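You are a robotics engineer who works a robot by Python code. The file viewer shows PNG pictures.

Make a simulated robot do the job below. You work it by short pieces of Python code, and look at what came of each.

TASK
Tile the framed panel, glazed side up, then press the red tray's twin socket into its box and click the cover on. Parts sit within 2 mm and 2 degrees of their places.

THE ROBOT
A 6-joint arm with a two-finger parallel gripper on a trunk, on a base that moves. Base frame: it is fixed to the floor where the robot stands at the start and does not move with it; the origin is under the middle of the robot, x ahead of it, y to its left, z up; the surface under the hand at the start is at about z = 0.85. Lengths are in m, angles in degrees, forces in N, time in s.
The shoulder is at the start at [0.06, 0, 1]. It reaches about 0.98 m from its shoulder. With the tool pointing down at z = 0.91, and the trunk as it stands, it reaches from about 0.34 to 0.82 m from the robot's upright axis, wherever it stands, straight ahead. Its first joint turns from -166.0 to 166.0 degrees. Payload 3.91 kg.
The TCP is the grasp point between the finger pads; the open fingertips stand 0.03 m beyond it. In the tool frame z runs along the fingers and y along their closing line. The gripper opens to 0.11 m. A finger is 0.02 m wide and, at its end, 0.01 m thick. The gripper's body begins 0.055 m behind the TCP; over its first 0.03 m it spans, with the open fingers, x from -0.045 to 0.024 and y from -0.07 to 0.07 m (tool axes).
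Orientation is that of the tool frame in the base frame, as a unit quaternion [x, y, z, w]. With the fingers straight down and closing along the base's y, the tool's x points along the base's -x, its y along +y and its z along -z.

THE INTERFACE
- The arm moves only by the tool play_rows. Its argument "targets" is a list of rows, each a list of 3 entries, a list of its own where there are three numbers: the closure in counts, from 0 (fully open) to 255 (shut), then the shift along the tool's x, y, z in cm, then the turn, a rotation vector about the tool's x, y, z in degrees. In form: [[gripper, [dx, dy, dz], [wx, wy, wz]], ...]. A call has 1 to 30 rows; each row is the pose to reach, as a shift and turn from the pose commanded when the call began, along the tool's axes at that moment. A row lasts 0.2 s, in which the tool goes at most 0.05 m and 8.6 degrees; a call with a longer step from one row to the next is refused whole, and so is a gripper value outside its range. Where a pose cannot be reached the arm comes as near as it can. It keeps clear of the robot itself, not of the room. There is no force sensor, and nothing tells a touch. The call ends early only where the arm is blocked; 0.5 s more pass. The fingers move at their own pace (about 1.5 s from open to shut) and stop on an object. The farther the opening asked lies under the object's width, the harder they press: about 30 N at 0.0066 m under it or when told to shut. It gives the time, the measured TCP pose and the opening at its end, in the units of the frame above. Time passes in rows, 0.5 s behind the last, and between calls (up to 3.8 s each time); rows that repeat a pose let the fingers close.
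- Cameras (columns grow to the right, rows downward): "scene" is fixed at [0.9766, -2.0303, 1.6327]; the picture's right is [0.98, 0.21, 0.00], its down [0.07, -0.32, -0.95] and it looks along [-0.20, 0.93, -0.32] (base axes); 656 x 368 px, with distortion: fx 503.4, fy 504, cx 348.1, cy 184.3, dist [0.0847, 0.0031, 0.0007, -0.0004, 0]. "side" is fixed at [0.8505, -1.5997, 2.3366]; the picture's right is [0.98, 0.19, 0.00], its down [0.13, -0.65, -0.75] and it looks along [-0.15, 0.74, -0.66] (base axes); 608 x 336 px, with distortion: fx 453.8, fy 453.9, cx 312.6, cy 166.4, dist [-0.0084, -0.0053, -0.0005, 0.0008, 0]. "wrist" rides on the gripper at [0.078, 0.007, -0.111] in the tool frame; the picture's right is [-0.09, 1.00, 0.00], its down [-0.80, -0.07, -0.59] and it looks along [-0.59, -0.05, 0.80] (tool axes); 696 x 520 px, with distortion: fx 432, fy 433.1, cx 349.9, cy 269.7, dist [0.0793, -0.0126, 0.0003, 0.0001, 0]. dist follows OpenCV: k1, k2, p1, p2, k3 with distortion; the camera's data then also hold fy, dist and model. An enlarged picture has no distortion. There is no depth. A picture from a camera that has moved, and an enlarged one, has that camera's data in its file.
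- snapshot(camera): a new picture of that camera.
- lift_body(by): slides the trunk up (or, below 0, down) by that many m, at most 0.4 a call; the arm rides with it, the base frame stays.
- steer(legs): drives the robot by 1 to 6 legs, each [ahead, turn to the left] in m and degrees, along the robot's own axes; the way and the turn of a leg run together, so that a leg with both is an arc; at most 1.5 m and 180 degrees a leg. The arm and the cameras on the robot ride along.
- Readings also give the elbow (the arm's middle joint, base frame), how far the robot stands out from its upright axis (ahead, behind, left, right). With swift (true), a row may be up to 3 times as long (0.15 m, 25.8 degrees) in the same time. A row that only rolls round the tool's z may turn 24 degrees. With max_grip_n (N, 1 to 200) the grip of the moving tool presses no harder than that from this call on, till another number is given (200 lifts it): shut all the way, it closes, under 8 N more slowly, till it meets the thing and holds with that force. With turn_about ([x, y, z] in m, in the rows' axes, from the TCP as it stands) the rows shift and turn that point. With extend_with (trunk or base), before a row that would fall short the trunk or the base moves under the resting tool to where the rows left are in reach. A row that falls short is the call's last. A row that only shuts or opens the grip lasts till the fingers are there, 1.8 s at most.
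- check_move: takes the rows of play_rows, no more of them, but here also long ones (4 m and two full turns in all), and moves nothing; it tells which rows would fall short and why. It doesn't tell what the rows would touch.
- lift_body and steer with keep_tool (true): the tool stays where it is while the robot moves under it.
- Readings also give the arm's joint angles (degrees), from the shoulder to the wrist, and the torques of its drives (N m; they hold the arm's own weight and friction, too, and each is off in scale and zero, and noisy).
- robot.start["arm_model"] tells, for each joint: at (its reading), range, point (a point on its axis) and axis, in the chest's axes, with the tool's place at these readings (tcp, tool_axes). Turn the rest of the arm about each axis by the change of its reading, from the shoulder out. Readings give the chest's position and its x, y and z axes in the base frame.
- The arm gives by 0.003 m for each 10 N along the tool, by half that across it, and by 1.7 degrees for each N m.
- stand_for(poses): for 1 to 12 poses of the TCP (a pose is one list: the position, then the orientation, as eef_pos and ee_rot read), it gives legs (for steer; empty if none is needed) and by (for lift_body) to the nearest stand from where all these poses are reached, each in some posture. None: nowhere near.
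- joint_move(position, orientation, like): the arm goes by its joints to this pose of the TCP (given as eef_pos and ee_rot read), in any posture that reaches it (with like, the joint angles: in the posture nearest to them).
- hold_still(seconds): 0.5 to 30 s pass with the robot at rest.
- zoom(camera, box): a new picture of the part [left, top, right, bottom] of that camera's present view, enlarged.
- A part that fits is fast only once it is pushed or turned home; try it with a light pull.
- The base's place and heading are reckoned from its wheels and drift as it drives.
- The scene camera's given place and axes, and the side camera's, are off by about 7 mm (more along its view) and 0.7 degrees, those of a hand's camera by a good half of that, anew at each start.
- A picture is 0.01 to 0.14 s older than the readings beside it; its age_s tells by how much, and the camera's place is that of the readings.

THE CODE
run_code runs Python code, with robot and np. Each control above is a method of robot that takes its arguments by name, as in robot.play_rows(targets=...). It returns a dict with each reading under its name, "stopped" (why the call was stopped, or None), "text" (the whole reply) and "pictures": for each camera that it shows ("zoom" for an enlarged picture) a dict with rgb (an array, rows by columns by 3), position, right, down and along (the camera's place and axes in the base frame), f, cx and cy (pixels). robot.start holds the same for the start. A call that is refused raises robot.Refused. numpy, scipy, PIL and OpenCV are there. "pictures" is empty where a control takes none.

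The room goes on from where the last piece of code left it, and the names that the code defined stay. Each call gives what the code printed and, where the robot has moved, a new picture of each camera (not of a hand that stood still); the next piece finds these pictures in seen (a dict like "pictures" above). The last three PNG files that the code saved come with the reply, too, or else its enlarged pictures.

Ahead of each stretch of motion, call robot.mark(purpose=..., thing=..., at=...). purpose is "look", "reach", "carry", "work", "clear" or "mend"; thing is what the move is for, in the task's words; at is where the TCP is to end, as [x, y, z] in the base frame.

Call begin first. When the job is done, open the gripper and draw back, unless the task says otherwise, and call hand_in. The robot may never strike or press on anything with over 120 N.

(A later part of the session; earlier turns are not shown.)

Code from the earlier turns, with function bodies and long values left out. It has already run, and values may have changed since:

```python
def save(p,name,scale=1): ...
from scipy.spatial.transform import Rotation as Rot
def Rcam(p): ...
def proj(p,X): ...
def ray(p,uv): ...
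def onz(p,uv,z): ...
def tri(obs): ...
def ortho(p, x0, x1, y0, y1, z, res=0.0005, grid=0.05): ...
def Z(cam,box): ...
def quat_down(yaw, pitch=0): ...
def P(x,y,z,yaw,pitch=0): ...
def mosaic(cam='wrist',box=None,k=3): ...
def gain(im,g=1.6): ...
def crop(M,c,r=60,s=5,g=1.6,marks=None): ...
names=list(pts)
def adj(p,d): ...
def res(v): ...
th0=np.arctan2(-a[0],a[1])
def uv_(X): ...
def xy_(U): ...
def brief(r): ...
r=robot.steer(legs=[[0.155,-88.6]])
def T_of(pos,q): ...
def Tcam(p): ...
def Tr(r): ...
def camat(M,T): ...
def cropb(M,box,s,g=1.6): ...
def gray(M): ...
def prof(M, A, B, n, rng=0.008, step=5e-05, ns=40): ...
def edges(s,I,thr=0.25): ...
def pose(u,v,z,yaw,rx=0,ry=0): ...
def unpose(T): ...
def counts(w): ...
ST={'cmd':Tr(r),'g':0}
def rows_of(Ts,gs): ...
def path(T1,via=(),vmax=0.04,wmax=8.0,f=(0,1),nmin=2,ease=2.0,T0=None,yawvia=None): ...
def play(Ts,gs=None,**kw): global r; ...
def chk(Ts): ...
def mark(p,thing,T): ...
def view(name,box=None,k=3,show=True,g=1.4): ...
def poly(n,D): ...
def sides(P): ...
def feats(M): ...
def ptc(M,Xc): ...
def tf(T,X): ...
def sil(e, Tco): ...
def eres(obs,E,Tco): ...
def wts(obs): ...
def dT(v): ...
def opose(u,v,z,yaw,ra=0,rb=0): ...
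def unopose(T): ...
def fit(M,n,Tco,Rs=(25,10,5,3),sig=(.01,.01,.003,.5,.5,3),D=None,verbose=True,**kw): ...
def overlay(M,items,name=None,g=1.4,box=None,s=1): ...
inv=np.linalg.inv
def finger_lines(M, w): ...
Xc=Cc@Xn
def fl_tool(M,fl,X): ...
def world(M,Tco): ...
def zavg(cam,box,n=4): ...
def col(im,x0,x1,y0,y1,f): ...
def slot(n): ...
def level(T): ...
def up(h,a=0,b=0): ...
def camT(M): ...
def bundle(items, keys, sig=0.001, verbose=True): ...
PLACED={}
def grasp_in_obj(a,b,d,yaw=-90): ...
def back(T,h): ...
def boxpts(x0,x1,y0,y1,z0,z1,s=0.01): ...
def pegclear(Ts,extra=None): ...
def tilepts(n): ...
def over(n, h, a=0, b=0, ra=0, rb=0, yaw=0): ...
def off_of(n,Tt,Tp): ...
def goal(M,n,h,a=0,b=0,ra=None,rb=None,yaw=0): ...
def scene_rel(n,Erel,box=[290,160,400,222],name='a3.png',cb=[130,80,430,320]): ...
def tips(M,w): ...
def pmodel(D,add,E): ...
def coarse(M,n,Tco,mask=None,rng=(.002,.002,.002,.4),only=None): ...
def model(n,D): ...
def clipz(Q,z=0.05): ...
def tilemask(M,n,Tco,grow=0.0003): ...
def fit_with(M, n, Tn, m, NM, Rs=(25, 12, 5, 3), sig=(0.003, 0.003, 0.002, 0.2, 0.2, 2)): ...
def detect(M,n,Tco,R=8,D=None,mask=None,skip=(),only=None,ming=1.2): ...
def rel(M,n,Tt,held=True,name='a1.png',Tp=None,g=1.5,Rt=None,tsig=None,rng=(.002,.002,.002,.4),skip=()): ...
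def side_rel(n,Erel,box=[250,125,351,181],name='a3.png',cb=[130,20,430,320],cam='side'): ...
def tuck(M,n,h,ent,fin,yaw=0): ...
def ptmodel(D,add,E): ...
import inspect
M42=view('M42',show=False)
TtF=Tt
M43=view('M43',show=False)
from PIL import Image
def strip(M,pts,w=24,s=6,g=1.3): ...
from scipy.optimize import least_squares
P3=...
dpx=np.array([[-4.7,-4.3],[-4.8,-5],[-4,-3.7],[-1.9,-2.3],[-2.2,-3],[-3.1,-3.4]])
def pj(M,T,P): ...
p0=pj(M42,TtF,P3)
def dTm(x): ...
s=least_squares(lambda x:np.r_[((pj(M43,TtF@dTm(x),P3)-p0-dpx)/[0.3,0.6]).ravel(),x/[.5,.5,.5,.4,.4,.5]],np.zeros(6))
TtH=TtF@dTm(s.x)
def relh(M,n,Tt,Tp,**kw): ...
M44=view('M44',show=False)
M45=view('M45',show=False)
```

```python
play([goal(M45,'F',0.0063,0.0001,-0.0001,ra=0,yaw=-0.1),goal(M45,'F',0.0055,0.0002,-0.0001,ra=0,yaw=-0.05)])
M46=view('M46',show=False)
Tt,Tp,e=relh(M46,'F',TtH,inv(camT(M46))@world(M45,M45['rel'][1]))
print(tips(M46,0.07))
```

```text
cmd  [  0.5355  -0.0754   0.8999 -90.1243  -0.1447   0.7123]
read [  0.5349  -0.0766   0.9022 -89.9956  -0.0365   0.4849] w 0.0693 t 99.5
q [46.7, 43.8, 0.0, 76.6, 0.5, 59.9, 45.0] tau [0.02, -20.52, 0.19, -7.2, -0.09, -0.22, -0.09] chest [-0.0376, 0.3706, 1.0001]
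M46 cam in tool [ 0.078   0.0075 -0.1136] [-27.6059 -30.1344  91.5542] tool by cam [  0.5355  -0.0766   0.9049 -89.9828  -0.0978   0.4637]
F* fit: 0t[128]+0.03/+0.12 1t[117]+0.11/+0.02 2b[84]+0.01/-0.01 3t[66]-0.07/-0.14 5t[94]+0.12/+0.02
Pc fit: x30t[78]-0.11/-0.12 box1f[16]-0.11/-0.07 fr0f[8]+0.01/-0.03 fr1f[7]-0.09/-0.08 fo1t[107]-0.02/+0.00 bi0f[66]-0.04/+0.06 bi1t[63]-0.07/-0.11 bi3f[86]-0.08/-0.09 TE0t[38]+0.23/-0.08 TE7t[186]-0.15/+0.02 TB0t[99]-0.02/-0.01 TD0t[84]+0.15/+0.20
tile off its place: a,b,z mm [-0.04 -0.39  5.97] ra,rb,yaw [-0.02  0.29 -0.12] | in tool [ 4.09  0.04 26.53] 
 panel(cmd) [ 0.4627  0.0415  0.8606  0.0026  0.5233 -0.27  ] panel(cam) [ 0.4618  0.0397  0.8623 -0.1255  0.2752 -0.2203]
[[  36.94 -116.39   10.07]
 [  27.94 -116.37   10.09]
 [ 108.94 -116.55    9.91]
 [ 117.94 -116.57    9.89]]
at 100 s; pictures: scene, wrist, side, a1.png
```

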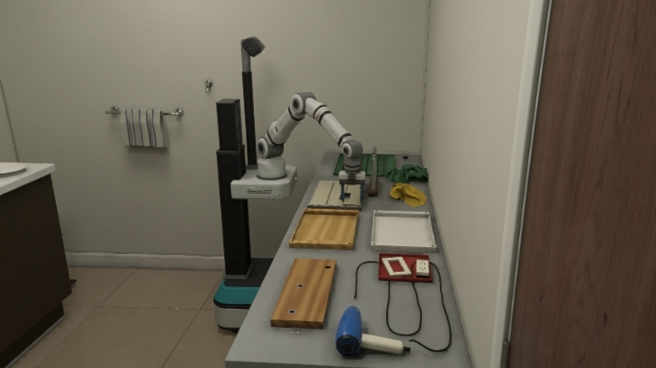

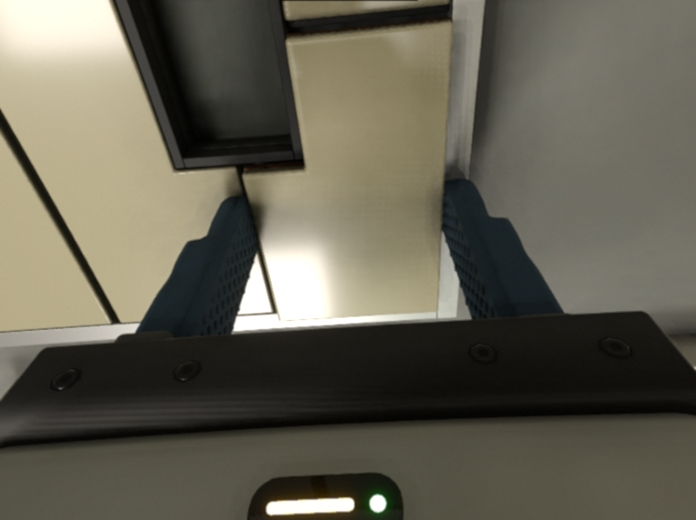

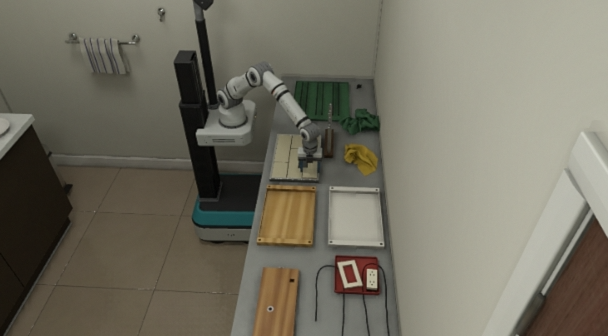

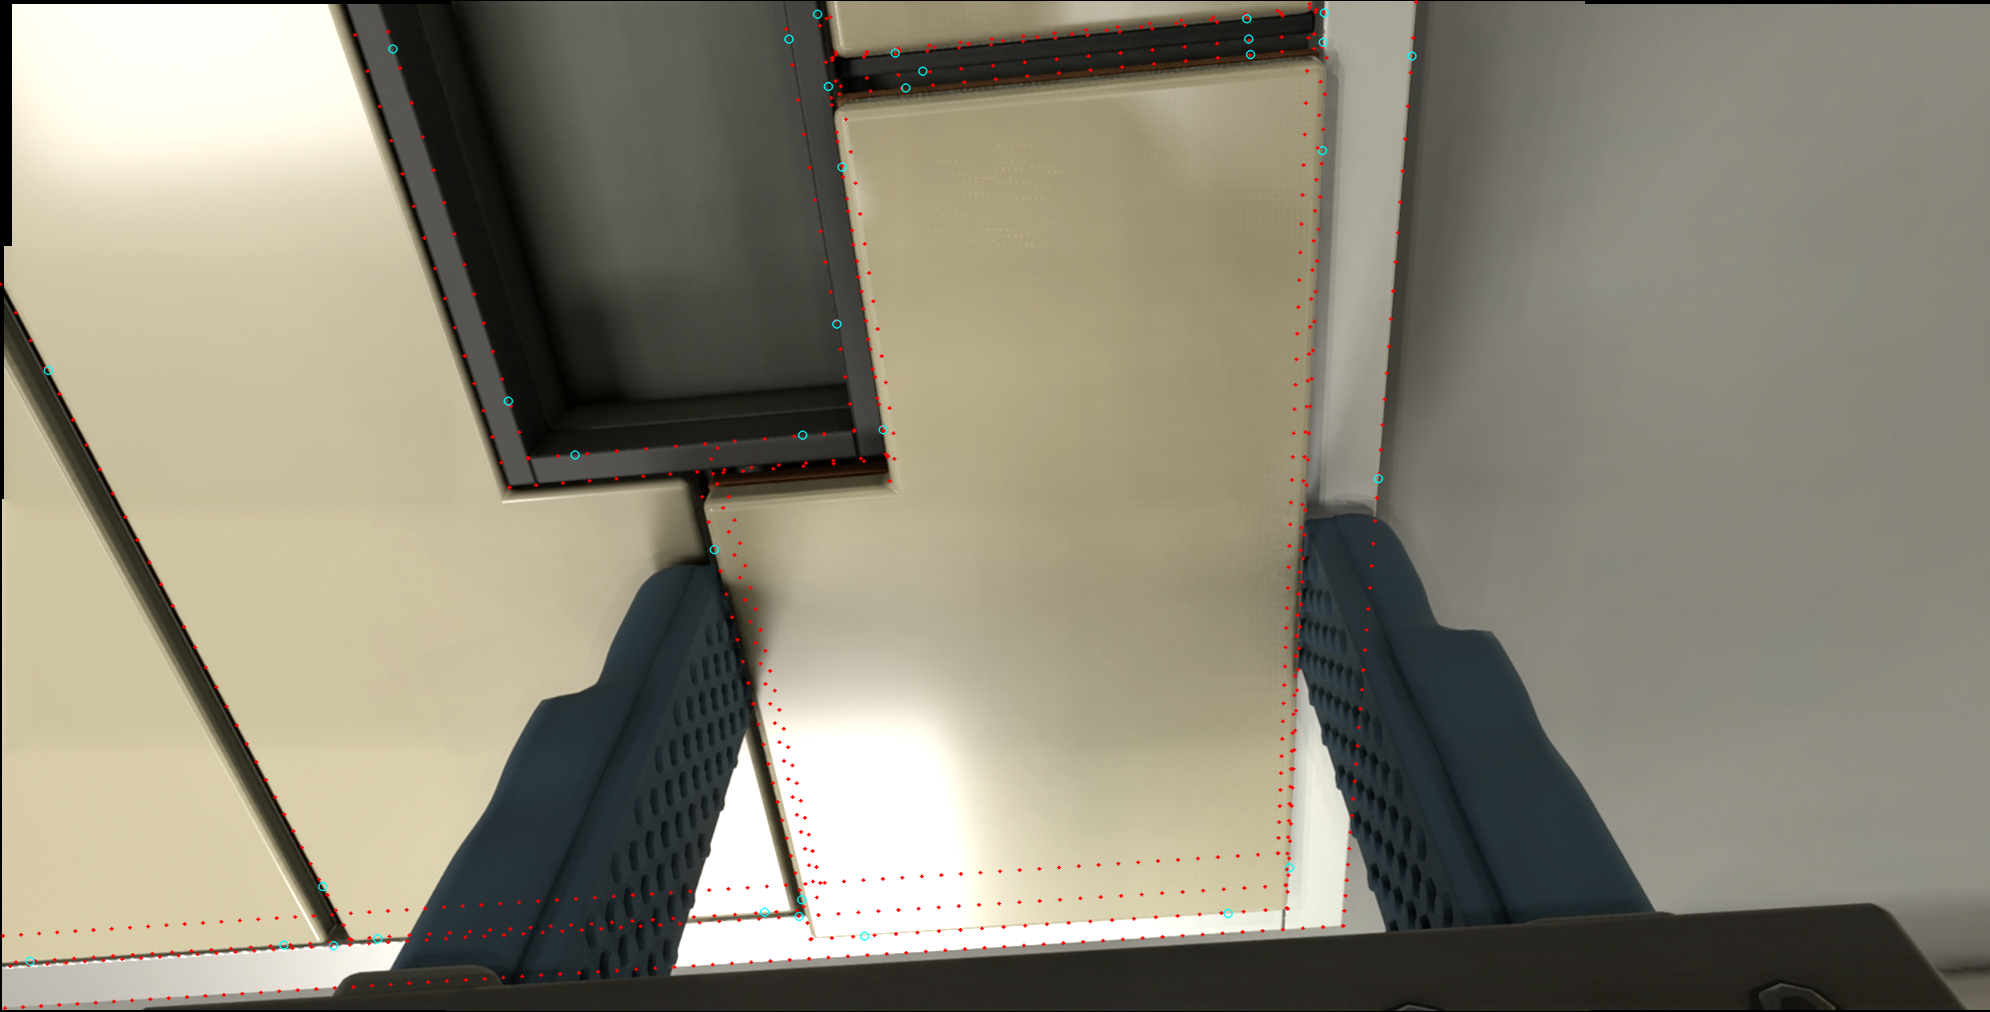

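```python
G=goal(M46,'F',0.0051,0.0001,-0.0002,ra=0,yaw=-0.08)
play([G])
mark('clear','corner-notched half tile',G)
play([G.copy()],counts(0.084))
M47=view('M47',show=False)
Tt,Tp,e=rel(M47,'F',None,Tp=inv(camT(M47))@world(M46,M46['rel'][1]),Rt=(5,3))
z=Z('side',[255,120,345,200]); save(gain(z['rgb'],1.5),'a2.png')
z=zavg('scene',[290,160,400,222],3); save(gain(z['rgb'].astype(np.uint8),1.6),'a3.png')
```

```text
cmd  [  0.5356  -0.0752   0.899  -90.0819  -0.1451   0.7288]
read [  0.535   -0.0766   0.9022 -90.0824  -0.1228   0.5593] w 0.0693 t 99.8
q [46.7, 43.9, 0.0, 76.6, 0.5, 59.9, 45.1] tau [-0.35, -18.79, 0.04, -6.16, -0.09, -0.32, -0.14] chest [-0.0378, 0.3707, 1.0002]
cmd  [  0.5356  -0.0752   0.899  -90.0819  -0.1451   0.7288]
read [  0.5352  -0.0765   0.9021 -90.0824  -0.1976   0.4726] w 0.0841 t 100.6
q [46.7, 43.8, 0.0, 76.7, 0.4, 59.7, 45.1] tau [-0.4, -18.38, -0.14, -5.94, -0.02, -0.04, -0.12] chest [-0.0378, 0.3707, 1.0002]
M47 cam in tool [ 0.0792  0.0076 -0.1127] [-27.5983 -30.3157  91.45  ] tool by cam [  0.5356  -0.0756   0.904  -90.0287  -0.1171   0.3403]
Pc fit: box1f[14]-0.16/-0.13 fr0f[7]+0.09/+0.08 fr1f[6]-0.04/-0.04 fo1t[180]+0.01/+0.01 bi0f[66]-0.05/+0.08 bi1t[57]-0.14/-0.05 bi3f[85]-0.11/+0.01 TE0t[48]+0.03/-0.16 TE7t[178]-0.04/+0.15 TB0t[95]+0.02/-0.02 TD0t[84]+0.07/+0.01
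F fit: 0t[123]-0.02/+0.07 1t[195]-0.04/-0.04 2b[77]+0.05/-0.02 3t[66]-0.03/-0.13 5t[128]+0.25/-0.08
tile off its place: a,b,z mm [ 0.01 -0.32 -1.13] ra,rb,yaw [-0.96 -0.07  0.26] | in tool [ 4.11 -0.3  32.35] 
 panel(cmd) [ 0.4632  0.042   0.8614 -0.3843  0.6057 -0.1072] panel(cam) [ 0.4626  0.0411  0.8629 -0.6012  0.2175 -0.0797]
at 101 s; pictures: scene, wrist, side, a1.png, a2.png, a3.png
```

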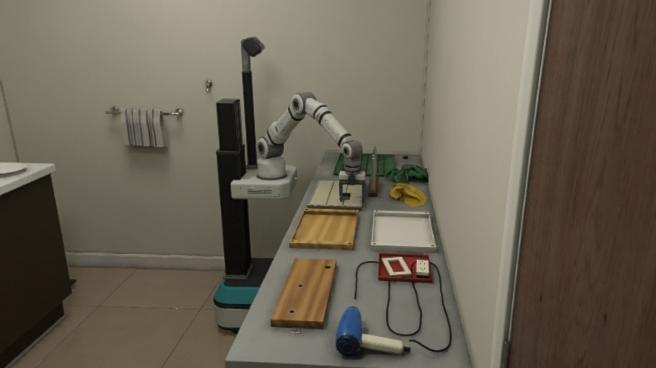

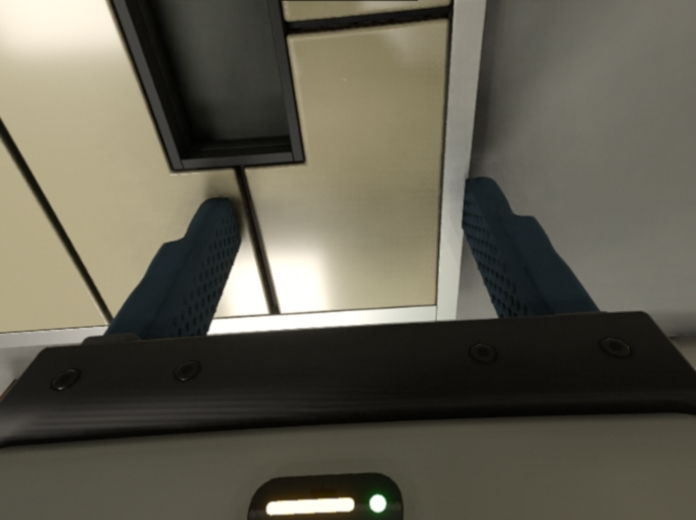

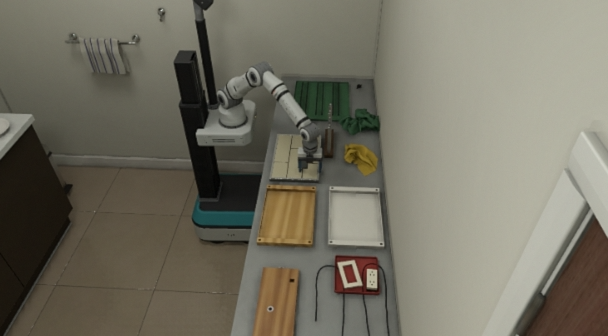

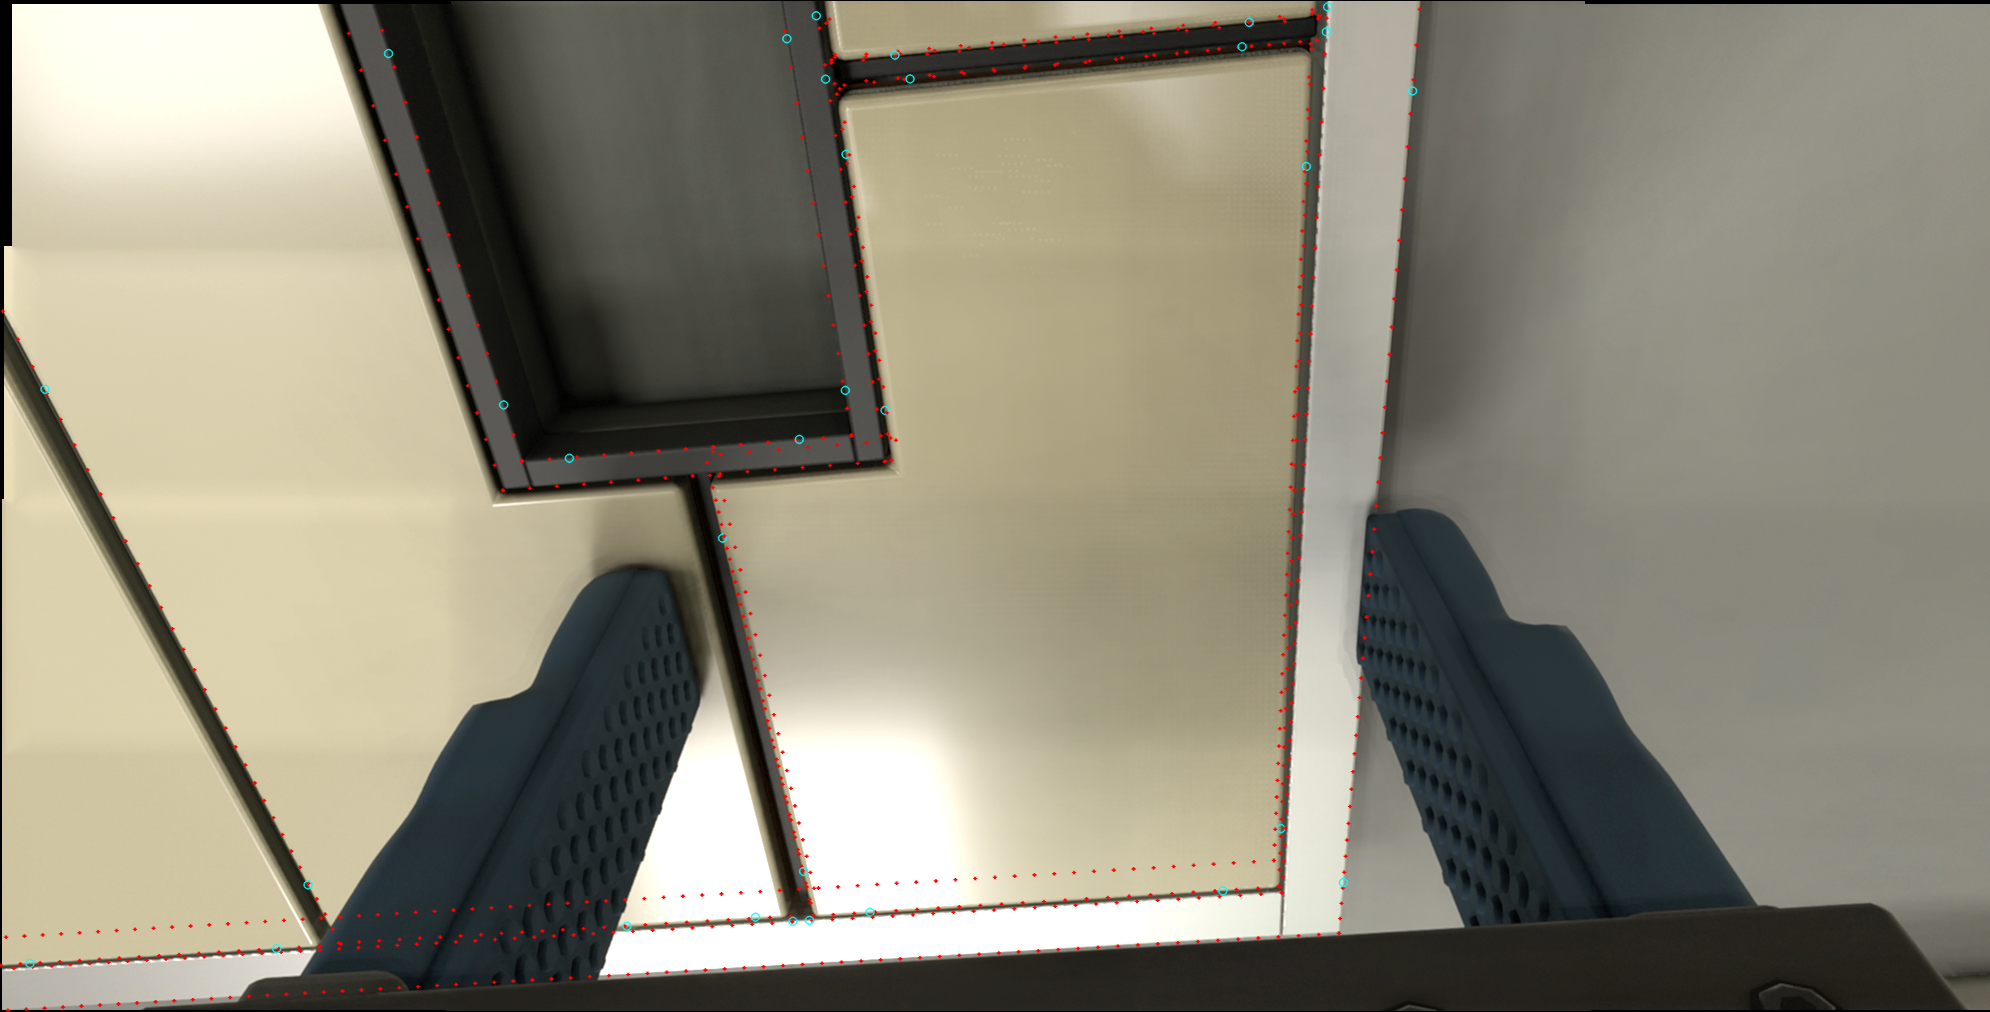

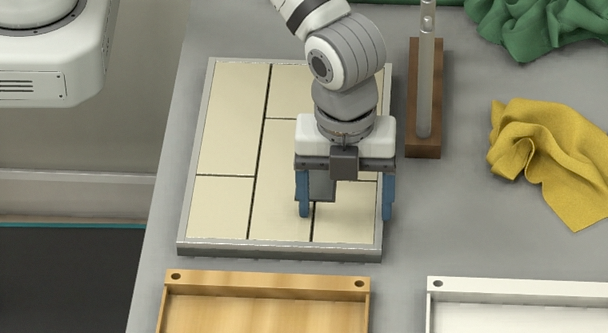

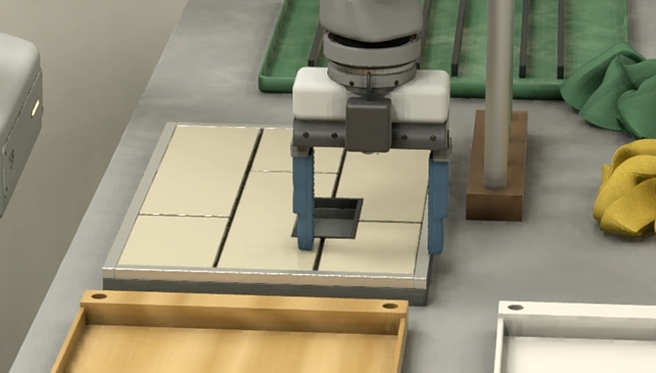

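```python
PLACED['F']=slot('F')
zS=zavg('side',[328,250,392,300],4); zC=zavg('scene',[374,246,440,288],4)
def big(z,g,s=2): 
    im=gain(z['rgb'].astype(np.uint8),g); return np.array(Image.fromarray(im).resize((im.shape[1]*s,im.shape[0]*s),Image.BICUBIC))
save(big(zS,1.2,3),'a1.png'); save(big(zC,1.3,3),'a2.png')
print(zS['rgb'].shape,zC['rgb'].shape,zS['f'],zC['f'])
```

```text
(333, 608, 3) (373, 656, 3) 3013.8 4491.6
at 101 s; pictures: a1.png, a2.png
```

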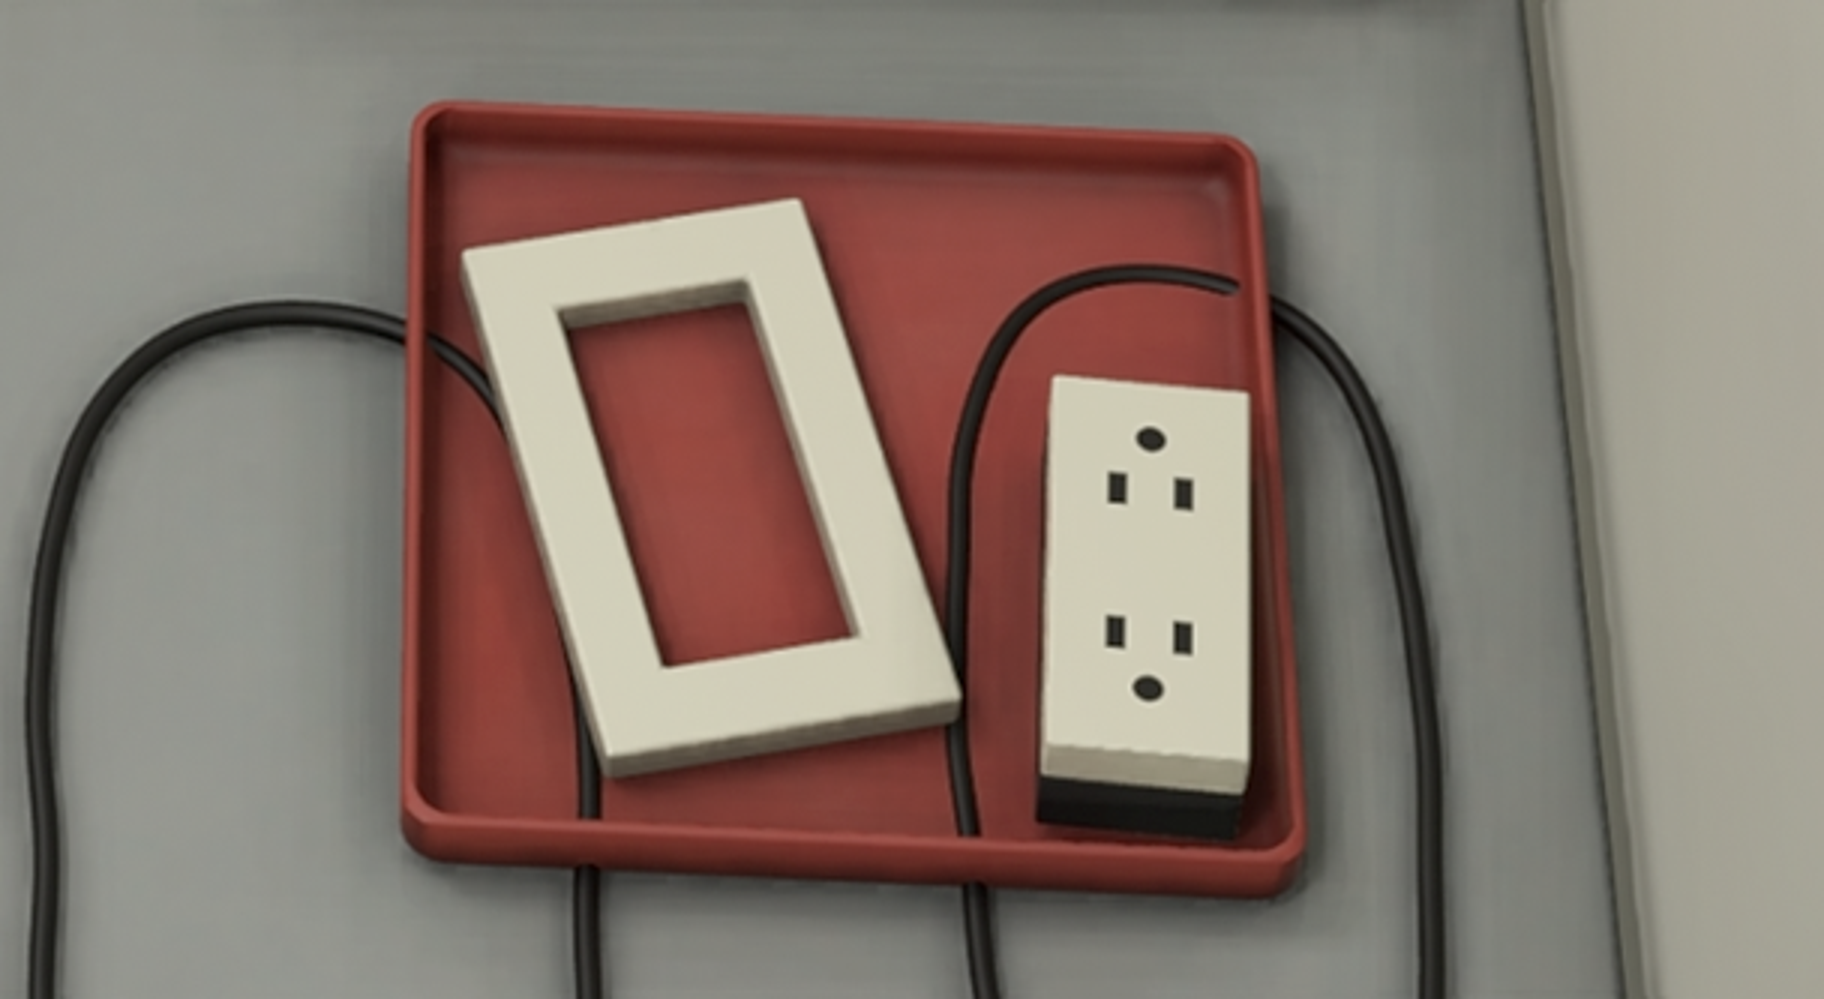

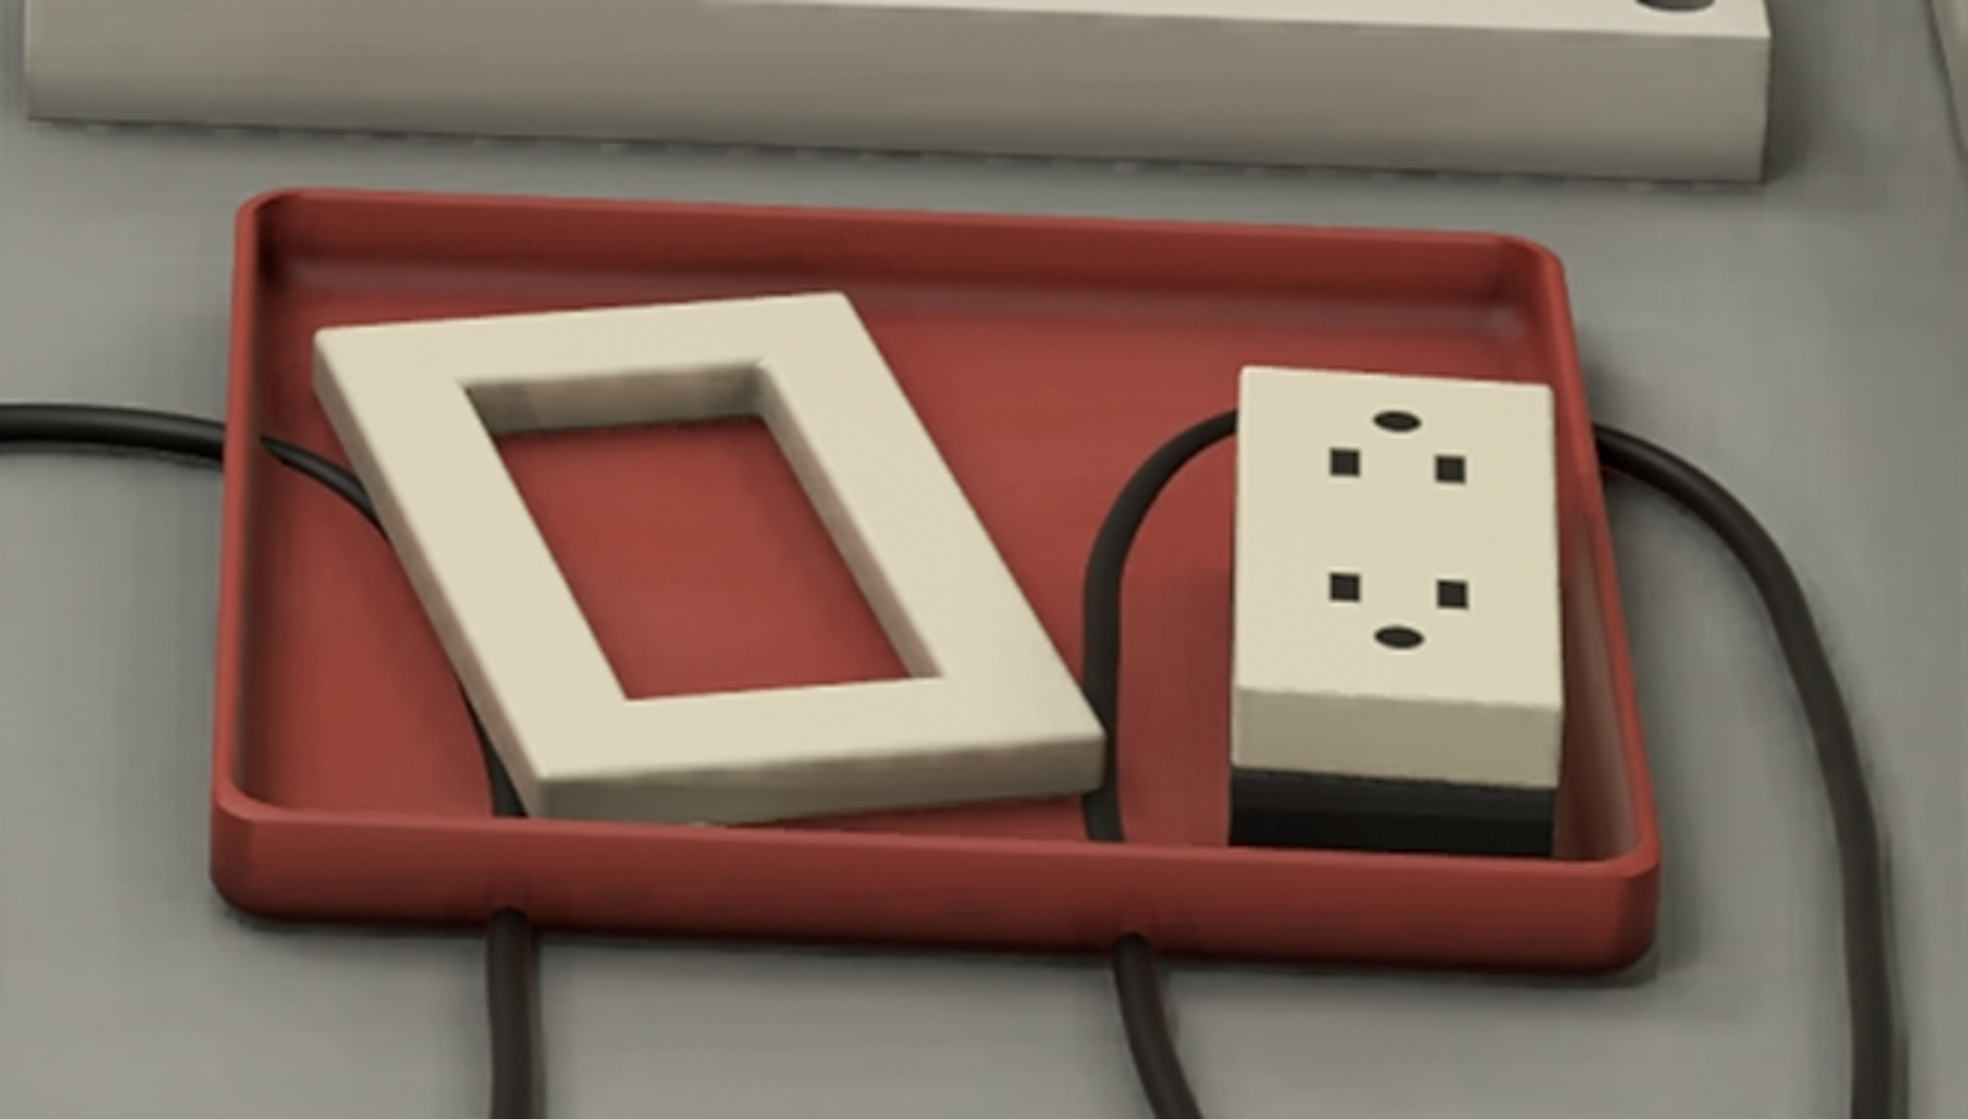

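```python
S_={'sTL':(1053,375),'sTR':(1249,393),'sBR':(1249,761),'sBL':(1043,742),'wL':(1040,775),'wR':(1244,793),'h1':(1151,439),'h2':(1148,688),
'cTL':(463,250),'cTR':(801,198),'cBR':(962,700),'cBL':(607,757),'iTL':(555,309),'iTR':(748,278),'iBR':(861,635),'iBL':(665,667),'cbR':(959,720),'ibTR':(745,303),
'tTL':(428,105),'tTR':(1245,137),'tBR':(1300,855),'tBL':(408,815)}
C_={'sTL':(1241,366),'sTR':(1552,384),'sBR':(1563,707),'sBL':(1234,686),'wL':(1231,765),'wR':(1557,789),'h1':(1397,421),'h2':(1399,637),
'cTL':(314,331),'cTR':(843,291),'cBR':(1106,736),'cBL':(540,779),'iTL':(459,381),'iTR':(766,358),'iBR':(945,677),'iBL':(626,701),'cbR':(1102,787),'ibTR':(760,415),
'tTL':(255,195),'tTR':(1545,243),'tBR':(1650,870),'tBL':(220,810)}
f3=lambda p:(np.array(p)+0.5)/3-0.5
PT={}
for k in S_:
    o=tri([(zS,f3(S_[k])),(zC,f3(C_[k]))]) if False else None
def ray(p,px):
    d=np.array(p['right'])*(px[0]-p['cx'])/p['f']+np.array(p['down'])*(px[1]-p['cy'])/p['f']+np.array(p['along']); return np.array(p['position']),d/np.linalg.norm(d)
def tri2(obs):
    A=np.zeros((3,3)); b=np.zeros(3); R_=[ray(p,px) for p,px in obs]
    for o,d in R_: Q=np.eye(3)-np.outer(d,d); A+=Q; b+=Q@o
    X=np.linalg.solve(A,b); return X,[np.linalg.norm(np.cross(X-o,d))*1000 for o,d in R_]
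for k in S_:
    X,e_=tri2([(zS,f3(S_[k])),(zC,f3(C_[k]))]); PT[k]=uv_(X); print(k,(PT[k]*1000).round(1),np.round(e_,2))
d=lambda a,b:round(np.linalg.norm(PT[a]-PT[b])*1000,1)
print('socket',d('sTL','sTR'),d('sBL','sBR'),d('sTL','sBL'),d('sTR','sBR'),d('sBL','wL'),d('sBR','wR'))
print('cover',d('cTL','cTR'),d('cBL','cBR'),d('cTL','cBL'),d('cTR','cBR'),'win',d('iTL','iTR'),d('iBL','iBR'),d('iTL','iBL'),d('iTR','iBR'),d('cBR','cbR'),d('iTR','ibTR'))
```

```text
sTL [ 775.7 -633.3  879.7] [0.05 0.05]
sTR [ 813.6 -635.9  880.1] [0.11 0.11]
sBR [ 808.7 -719.   879.4] [0.1 0.1]
sBL [ 770.3 -716.6  879.3] [0.15 0.15]
wL [ 770.5 -717.   869. ] [0.07 0.07]
wR [ 808.7 -718.6  868.5] [0.03 0.03]
h1 [ 793.9 -647.7  880.2] [0.04 0.04]
h2 [ 790.4 -704.3  880.1] [0.08 0.08]
cTL [ 661.4 -595.   860.8] [0.07 0.07]
cTR [ 729.  -579.4  861.5] [0.15 0.15]
cBR [ 757.2 -695.5  860.9] [0.01 0.01]
cBL [ 689.4 -711.4  860.6] [0.04 0.04]
iTL [ 679.7 -608.9  861.4] [0. 0.]
iTR [ 718.3 -599.6  861.6] [0.22 0.22]
iBR [ 738.4 -681.7  860.6] [0.06 0.06]
iBL [ 700.2 -690.7  860.5] [0.36 0.36]
cbR [ 757.1 -695.3  853.9] [0.06 0.06]
ibTR [ 718.  -599.8  853.7] [0.03 0.03]
tTL [ 653.6 -561.4  863.3] [0.43 0.43]
tTR [ 819.2 -560.7  862.9] [0.25 0.25]
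tBR [ 819.1 -728.3  863.5] [0.05 0.05]
tBL [ 651.5 -728.2  863.8] [0.02 0.02]
socket 38.0 38.4 83.5 83.2 10.2 11.0
cover 69.4 69.6 119.7 119.5 win 39.7 39.2 84.3 84.5 7.0 7.9
at 101 s; pictures: none, as the robot has not moved
```

```python
import linecache,re
srcs=[''.join(v[2]) for k,v in linecache.cache.items() if len(v)>2 and isinstance(v[2],list) and ('<' in k or 'code' in k or 'piece' in k) and 'site-packages' not in k and '/lib/' not in k]
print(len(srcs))
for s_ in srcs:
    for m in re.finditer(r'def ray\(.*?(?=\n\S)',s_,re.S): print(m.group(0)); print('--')
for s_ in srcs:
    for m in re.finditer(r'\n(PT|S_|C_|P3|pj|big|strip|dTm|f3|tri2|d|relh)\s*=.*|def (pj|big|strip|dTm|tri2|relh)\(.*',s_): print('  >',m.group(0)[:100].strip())
import types
used=set()
for k,v in list(globals().items()):
    if isinstance(v,types.FunctionType) and v.__module__==ray.__module__:
        def names(c):
            o=set(c.co_names)
            for x in c.co_consts:
                if isinstance(x,types.CodeType): o|=names(x)
            return o
        for nm in names(v.__code__)&{'PT','S_','C_','P3','pj','big','strip','dTm','f3','tri2','d','relh','ray','s','W','H','G','ex','pts','z','p0','dpx'}: used.add((nm,k))
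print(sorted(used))
```

```text
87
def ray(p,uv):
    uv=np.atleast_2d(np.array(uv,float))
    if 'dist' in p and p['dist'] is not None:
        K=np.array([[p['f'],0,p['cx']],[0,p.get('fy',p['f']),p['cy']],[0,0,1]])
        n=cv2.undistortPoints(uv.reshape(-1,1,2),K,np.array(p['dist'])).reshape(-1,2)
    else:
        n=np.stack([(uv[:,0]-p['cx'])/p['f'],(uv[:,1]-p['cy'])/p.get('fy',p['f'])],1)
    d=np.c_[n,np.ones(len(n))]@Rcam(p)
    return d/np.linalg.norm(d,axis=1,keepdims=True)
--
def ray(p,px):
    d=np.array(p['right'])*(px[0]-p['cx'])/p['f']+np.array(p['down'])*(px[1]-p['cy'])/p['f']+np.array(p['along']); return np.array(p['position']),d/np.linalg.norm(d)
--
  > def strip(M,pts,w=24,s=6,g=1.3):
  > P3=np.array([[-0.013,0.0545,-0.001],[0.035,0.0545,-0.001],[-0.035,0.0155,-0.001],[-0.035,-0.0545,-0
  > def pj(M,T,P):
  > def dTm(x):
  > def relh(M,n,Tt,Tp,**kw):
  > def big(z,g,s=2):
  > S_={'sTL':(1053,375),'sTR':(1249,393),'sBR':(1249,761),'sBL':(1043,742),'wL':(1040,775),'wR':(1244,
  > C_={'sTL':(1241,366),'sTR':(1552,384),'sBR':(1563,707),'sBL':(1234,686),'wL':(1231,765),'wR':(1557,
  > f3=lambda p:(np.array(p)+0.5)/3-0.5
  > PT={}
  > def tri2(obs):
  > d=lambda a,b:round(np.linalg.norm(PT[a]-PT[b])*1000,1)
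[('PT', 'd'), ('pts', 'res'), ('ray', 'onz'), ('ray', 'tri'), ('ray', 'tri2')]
at 101 s; pictures: none, as the robot has not moved
```

```python
for s_ in srcs:
    m=re.search(r'def ray\(p,uv\).*?(?=\n\S)',s_,re.S)
    if m: exec(m.group(0))
print(ray(zS,[100,100]))
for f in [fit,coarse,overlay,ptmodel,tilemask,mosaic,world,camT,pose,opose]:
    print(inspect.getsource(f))
for s_ in srcs:
    if 'robot.steer(' in s_: print('=====\n',s_)
print({k:v for k,v in r.items() if k not in('pictures','text')})
```

```text
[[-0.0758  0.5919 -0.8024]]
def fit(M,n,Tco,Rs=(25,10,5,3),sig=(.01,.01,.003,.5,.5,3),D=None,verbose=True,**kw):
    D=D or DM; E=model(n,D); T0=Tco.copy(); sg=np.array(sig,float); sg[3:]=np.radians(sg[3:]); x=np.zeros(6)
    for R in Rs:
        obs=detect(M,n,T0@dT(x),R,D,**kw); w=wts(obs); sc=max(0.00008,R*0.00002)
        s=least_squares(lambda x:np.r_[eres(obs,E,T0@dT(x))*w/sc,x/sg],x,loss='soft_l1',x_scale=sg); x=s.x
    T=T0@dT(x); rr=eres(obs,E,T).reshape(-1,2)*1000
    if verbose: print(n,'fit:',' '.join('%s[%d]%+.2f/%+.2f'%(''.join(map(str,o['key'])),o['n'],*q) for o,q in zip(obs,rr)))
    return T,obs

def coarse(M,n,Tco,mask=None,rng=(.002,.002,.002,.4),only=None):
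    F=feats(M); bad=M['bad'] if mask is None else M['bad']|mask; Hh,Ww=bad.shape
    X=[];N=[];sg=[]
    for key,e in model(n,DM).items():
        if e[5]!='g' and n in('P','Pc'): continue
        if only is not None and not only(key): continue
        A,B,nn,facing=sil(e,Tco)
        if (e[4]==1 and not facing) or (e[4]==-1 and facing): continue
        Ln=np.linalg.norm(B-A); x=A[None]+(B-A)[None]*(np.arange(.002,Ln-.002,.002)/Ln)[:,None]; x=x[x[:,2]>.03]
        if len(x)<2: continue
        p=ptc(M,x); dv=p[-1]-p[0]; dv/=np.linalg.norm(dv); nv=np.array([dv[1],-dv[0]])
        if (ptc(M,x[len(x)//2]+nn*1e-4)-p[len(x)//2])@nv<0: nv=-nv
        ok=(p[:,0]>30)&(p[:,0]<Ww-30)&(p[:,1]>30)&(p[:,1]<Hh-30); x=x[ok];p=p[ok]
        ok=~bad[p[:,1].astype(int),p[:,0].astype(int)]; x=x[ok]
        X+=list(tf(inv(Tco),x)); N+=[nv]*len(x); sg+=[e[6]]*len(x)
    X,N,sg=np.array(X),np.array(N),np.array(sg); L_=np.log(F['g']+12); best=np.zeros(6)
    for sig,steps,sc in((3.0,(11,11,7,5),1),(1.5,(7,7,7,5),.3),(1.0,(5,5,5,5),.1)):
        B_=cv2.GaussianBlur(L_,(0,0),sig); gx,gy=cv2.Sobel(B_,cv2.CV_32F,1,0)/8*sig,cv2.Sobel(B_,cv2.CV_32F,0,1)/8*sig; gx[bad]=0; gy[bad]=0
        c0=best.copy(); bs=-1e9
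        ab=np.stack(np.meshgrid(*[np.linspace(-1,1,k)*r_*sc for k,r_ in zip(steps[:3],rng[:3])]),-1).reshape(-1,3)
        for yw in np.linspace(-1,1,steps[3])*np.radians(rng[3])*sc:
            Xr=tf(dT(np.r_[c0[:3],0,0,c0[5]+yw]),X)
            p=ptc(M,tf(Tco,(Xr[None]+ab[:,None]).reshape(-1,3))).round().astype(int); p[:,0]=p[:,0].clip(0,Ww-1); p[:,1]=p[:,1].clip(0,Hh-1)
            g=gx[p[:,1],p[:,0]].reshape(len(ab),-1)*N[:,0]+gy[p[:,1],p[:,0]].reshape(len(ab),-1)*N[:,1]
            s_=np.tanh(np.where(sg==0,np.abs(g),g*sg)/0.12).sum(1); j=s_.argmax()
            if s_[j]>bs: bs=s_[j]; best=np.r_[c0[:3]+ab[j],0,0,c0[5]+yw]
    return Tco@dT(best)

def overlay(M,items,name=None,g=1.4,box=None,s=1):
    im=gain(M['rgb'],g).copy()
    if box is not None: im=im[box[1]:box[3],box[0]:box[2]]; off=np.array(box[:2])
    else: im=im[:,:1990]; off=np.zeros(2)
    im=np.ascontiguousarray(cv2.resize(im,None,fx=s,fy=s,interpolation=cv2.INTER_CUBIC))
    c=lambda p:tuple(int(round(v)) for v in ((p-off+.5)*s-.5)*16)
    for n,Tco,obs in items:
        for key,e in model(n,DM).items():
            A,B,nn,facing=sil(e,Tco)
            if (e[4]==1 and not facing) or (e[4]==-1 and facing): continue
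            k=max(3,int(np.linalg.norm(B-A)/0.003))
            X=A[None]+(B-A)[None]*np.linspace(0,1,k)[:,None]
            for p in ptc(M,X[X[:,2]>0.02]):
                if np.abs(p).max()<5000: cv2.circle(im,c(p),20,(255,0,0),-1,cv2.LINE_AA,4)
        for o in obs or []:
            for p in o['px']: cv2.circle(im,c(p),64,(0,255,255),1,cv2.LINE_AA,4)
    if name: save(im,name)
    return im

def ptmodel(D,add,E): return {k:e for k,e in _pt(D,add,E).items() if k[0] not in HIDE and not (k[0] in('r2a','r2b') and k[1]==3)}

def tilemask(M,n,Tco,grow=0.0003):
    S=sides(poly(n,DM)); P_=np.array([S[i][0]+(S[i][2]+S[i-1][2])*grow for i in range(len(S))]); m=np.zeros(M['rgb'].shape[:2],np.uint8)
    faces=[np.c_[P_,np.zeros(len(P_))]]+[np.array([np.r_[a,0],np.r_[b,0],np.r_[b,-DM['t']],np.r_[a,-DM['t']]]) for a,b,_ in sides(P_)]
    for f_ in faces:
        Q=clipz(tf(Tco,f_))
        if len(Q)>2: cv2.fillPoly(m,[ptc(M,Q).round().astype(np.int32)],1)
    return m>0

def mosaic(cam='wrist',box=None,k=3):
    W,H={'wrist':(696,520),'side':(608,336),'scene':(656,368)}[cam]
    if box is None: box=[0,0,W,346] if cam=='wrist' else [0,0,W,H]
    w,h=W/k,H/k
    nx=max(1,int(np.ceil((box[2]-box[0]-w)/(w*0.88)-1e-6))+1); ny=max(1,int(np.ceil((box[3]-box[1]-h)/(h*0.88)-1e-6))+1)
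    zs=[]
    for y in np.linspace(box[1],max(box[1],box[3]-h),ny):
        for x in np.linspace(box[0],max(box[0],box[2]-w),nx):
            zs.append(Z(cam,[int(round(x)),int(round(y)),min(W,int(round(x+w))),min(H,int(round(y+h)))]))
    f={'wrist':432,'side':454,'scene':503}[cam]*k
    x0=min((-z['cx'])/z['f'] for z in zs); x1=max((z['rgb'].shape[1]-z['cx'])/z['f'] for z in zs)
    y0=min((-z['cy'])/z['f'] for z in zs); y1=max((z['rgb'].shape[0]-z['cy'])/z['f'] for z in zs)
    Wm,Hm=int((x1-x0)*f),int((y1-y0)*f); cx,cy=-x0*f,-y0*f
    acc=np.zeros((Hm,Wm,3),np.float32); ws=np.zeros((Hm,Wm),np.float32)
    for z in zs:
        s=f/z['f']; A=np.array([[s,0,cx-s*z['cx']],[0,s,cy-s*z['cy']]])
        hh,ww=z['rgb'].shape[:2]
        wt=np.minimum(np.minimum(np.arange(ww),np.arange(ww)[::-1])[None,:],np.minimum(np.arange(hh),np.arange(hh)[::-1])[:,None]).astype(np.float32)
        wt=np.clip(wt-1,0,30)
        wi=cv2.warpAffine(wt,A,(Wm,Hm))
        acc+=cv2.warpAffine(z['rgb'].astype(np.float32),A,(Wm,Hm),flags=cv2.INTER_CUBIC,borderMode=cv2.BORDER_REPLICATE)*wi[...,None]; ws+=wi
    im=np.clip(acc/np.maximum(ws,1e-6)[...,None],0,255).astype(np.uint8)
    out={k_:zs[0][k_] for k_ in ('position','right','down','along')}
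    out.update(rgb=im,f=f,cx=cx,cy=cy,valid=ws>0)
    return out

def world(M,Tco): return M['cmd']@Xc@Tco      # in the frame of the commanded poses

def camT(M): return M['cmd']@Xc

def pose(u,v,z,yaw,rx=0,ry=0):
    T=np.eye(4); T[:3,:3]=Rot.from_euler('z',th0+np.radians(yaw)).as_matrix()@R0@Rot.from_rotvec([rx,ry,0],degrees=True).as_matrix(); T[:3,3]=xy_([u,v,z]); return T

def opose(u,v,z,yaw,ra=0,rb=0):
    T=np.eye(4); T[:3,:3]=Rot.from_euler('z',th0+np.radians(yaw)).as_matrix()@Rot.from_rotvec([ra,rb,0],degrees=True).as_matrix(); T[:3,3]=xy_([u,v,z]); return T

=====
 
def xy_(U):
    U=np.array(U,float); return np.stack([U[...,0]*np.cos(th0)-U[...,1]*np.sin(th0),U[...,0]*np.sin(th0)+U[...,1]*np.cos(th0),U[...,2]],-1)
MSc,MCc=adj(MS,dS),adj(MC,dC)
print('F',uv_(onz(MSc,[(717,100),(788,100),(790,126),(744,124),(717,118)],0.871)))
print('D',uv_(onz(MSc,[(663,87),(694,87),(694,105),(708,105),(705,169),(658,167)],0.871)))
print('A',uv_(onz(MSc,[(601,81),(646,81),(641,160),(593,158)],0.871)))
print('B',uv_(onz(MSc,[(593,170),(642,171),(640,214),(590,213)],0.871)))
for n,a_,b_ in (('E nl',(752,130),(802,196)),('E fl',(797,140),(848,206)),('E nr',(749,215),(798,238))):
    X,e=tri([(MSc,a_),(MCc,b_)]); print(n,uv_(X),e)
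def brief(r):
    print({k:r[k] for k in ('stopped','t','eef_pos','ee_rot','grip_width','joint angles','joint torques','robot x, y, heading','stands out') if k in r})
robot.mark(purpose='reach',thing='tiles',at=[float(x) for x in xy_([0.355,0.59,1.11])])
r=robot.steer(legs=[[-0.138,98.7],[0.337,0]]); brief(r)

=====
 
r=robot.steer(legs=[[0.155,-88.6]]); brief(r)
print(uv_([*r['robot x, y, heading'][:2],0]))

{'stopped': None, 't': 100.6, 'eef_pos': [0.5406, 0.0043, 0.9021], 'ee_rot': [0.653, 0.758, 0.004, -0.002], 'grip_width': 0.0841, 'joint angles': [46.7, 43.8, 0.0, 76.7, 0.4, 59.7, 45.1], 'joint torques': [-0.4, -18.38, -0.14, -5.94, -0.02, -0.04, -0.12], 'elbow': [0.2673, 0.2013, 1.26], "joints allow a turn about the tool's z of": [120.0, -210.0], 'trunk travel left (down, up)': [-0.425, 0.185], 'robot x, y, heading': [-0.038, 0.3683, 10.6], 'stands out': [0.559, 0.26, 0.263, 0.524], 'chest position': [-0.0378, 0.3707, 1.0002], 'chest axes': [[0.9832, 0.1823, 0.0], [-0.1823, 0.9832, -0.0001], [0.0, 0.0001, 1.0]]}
at 101 s; pictures: none, as the robot has not moved
```

```python
def simlegs(p,legs):
    u,v,h=p; out=[]
    for L,a in legs:
        for i in range(100):
            h+=np.radians(a)/200; u+=L/100*np.cos(h); v+=L/100*np.sin(h); h+=np.radians(a)/200
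            out.append((u,v,h,u+0.169*(abs(np.cos(h))+abs(np.sin(h)))+0.091))
    return np.array(out)
p0=np.r_[uv_([-0.038,0.3683,0])[:2],np.radians(10.6)-th0]
legs=[[-0.14,-92.0],[0.822,0],[0.168,90.0]]
o=simlegs(p0,legs); print(o[99],o[199],o[-1],o[:,3].max())
T1=pose(0.49,-0.01,1.0,-90)
Ts=path(T1,via=[(0.5356,-0.0752,0.93),(0.52,-0.055,0.98)])
print(len(Ts),pegclear(Ts))
mark('clear','corner-notched half tile',T1)
play(Ts)
robot.mark(purpose='reach',thing='twin socket in the red tray',at=[float(x) for x in xy_([0.80,-0.68,0.905])])
r=robot.steer(legs=legs); brief(r)
print(uv_([*r['robot x, y, heading'][:2],0]), unpose(Tr(r)))
```

```text
[-0.0728  0.457  -1.5707  0.1872] [-0.0727 -0.365  -1.5707  0.1873] [ 0.0343 -0.472   0.0001  0.2943] 0.30528522477609776
6 [69. 69. 71. 84. 90. 89.]
cmd  [  0.49  -0.01   1.   -90.     0.     0.  ]
read [  0.4902  -0.0115   1.0013 -89.9956   0.2485  -0.0626] w 0.0846 t 102.3
q [45.0, 27.1, 0.0, 89.5, -0.2, 63.5, 47.0] tau [-0.07, -16.05, 0.2, -7.27, 0.05, 0.07, -0.14] chest [-0.0376, 0.3705, 1.0001]
{'stopped': "stopped in leg 3: the robot was blocked (the scanner: something stands in the base's way); the commanded pose is now the measured one", 't': 117.8, 'eef_pos': [0.1201, -1.0399, 1.0021], 'ee_rot': [0.917, 0.4, -0.002, -0.001], 'grip_width': 0.0846, 'joint angles': [45.0, 27.1, 0.0, 89.6, -0.2, 63.4, 47.1], 'joint torques': [-0.58, -16.1, 0.09, -7.14, -0.03, -0.05, -0.1], 'robot x, y, heading': [0.0377, -0.4419, -41.3], 'stands out': [0.516, 0.26, 0.263, 0.454]}
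[-0.0288 -0.4426  0.    ] [  -0.0366   -1.0462    1.0021 -141.46      0.1966   -0.1642]
at 118 s; pictures: scene, wrist, side
```

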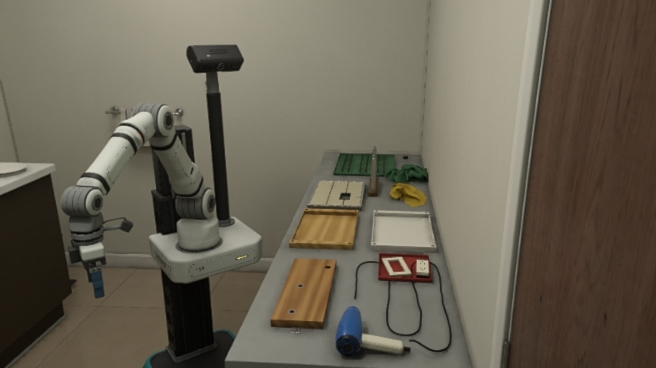

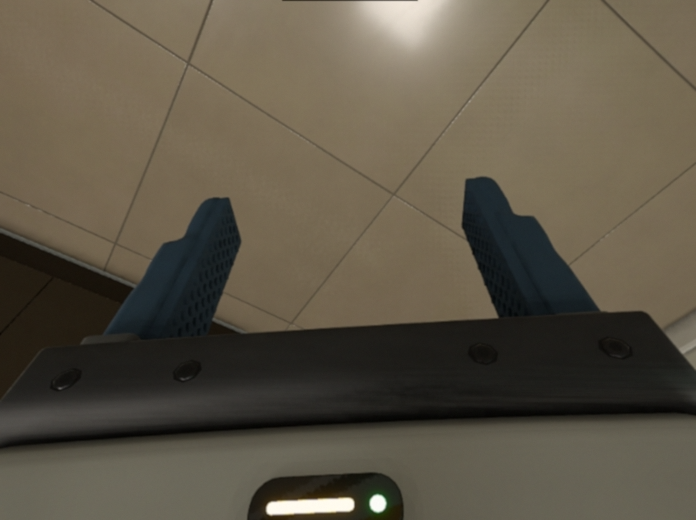

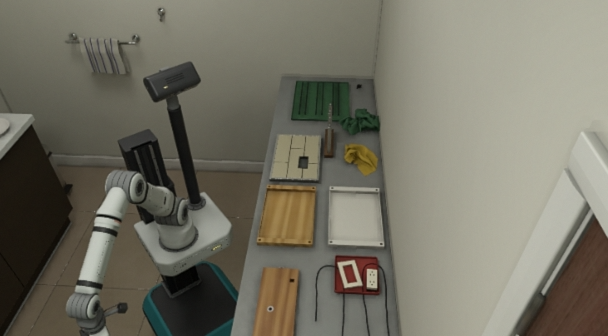

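```python
ST['cmd']=Tr(r)
print(r['text'])
zb=zavg('side',[120,180,300,336],2); save(big(zb,1.8,3),'a1.png')
zc=zavg('scene',[130,200,330,368],2); save(big(zc,1.8,3),'a2.png')
print(zb['rgb'].shape,zc['rgb'].shape)
```

```text
t: 117.8
eef_pos: [0.1201, -1.0399, 1.0021]
ee_rot: [0.917, 0.4, -0.002, -0.001]
grip_width: 0.0846
joint angles: [45.0, 27.1, 0.0, 89.6, -0.2, 63.4, 47.1]
joint torques: [-0.58, -16.1, 0.09, -7.14, -0.03, -0.05, -0.1]
elbow: [0.0956, -0.6938, 1.3395]
trunk travel left (down, up): [-0.425, 0.185]
robot x, y, heading: [0.0377, -0.4419, -41.3]
stands out: [0.516, 0.26, 0.263, 0.454]
chest position: [0.0367, -0.4404, 0.9996]
chest axes: [[0.7549, -0.6558, -0.0001], [0.6558, 0.7549, 0.0], [0.0001, -0.0001, 1.0]]
stopped in leg 3: the robot was blocked (the scanner: something stands in the base's way); the commanded pose is now the measured one
(333, 608, 3) (373, 656, 3)
at 118 s; pictures: a1.png, a2.png
```

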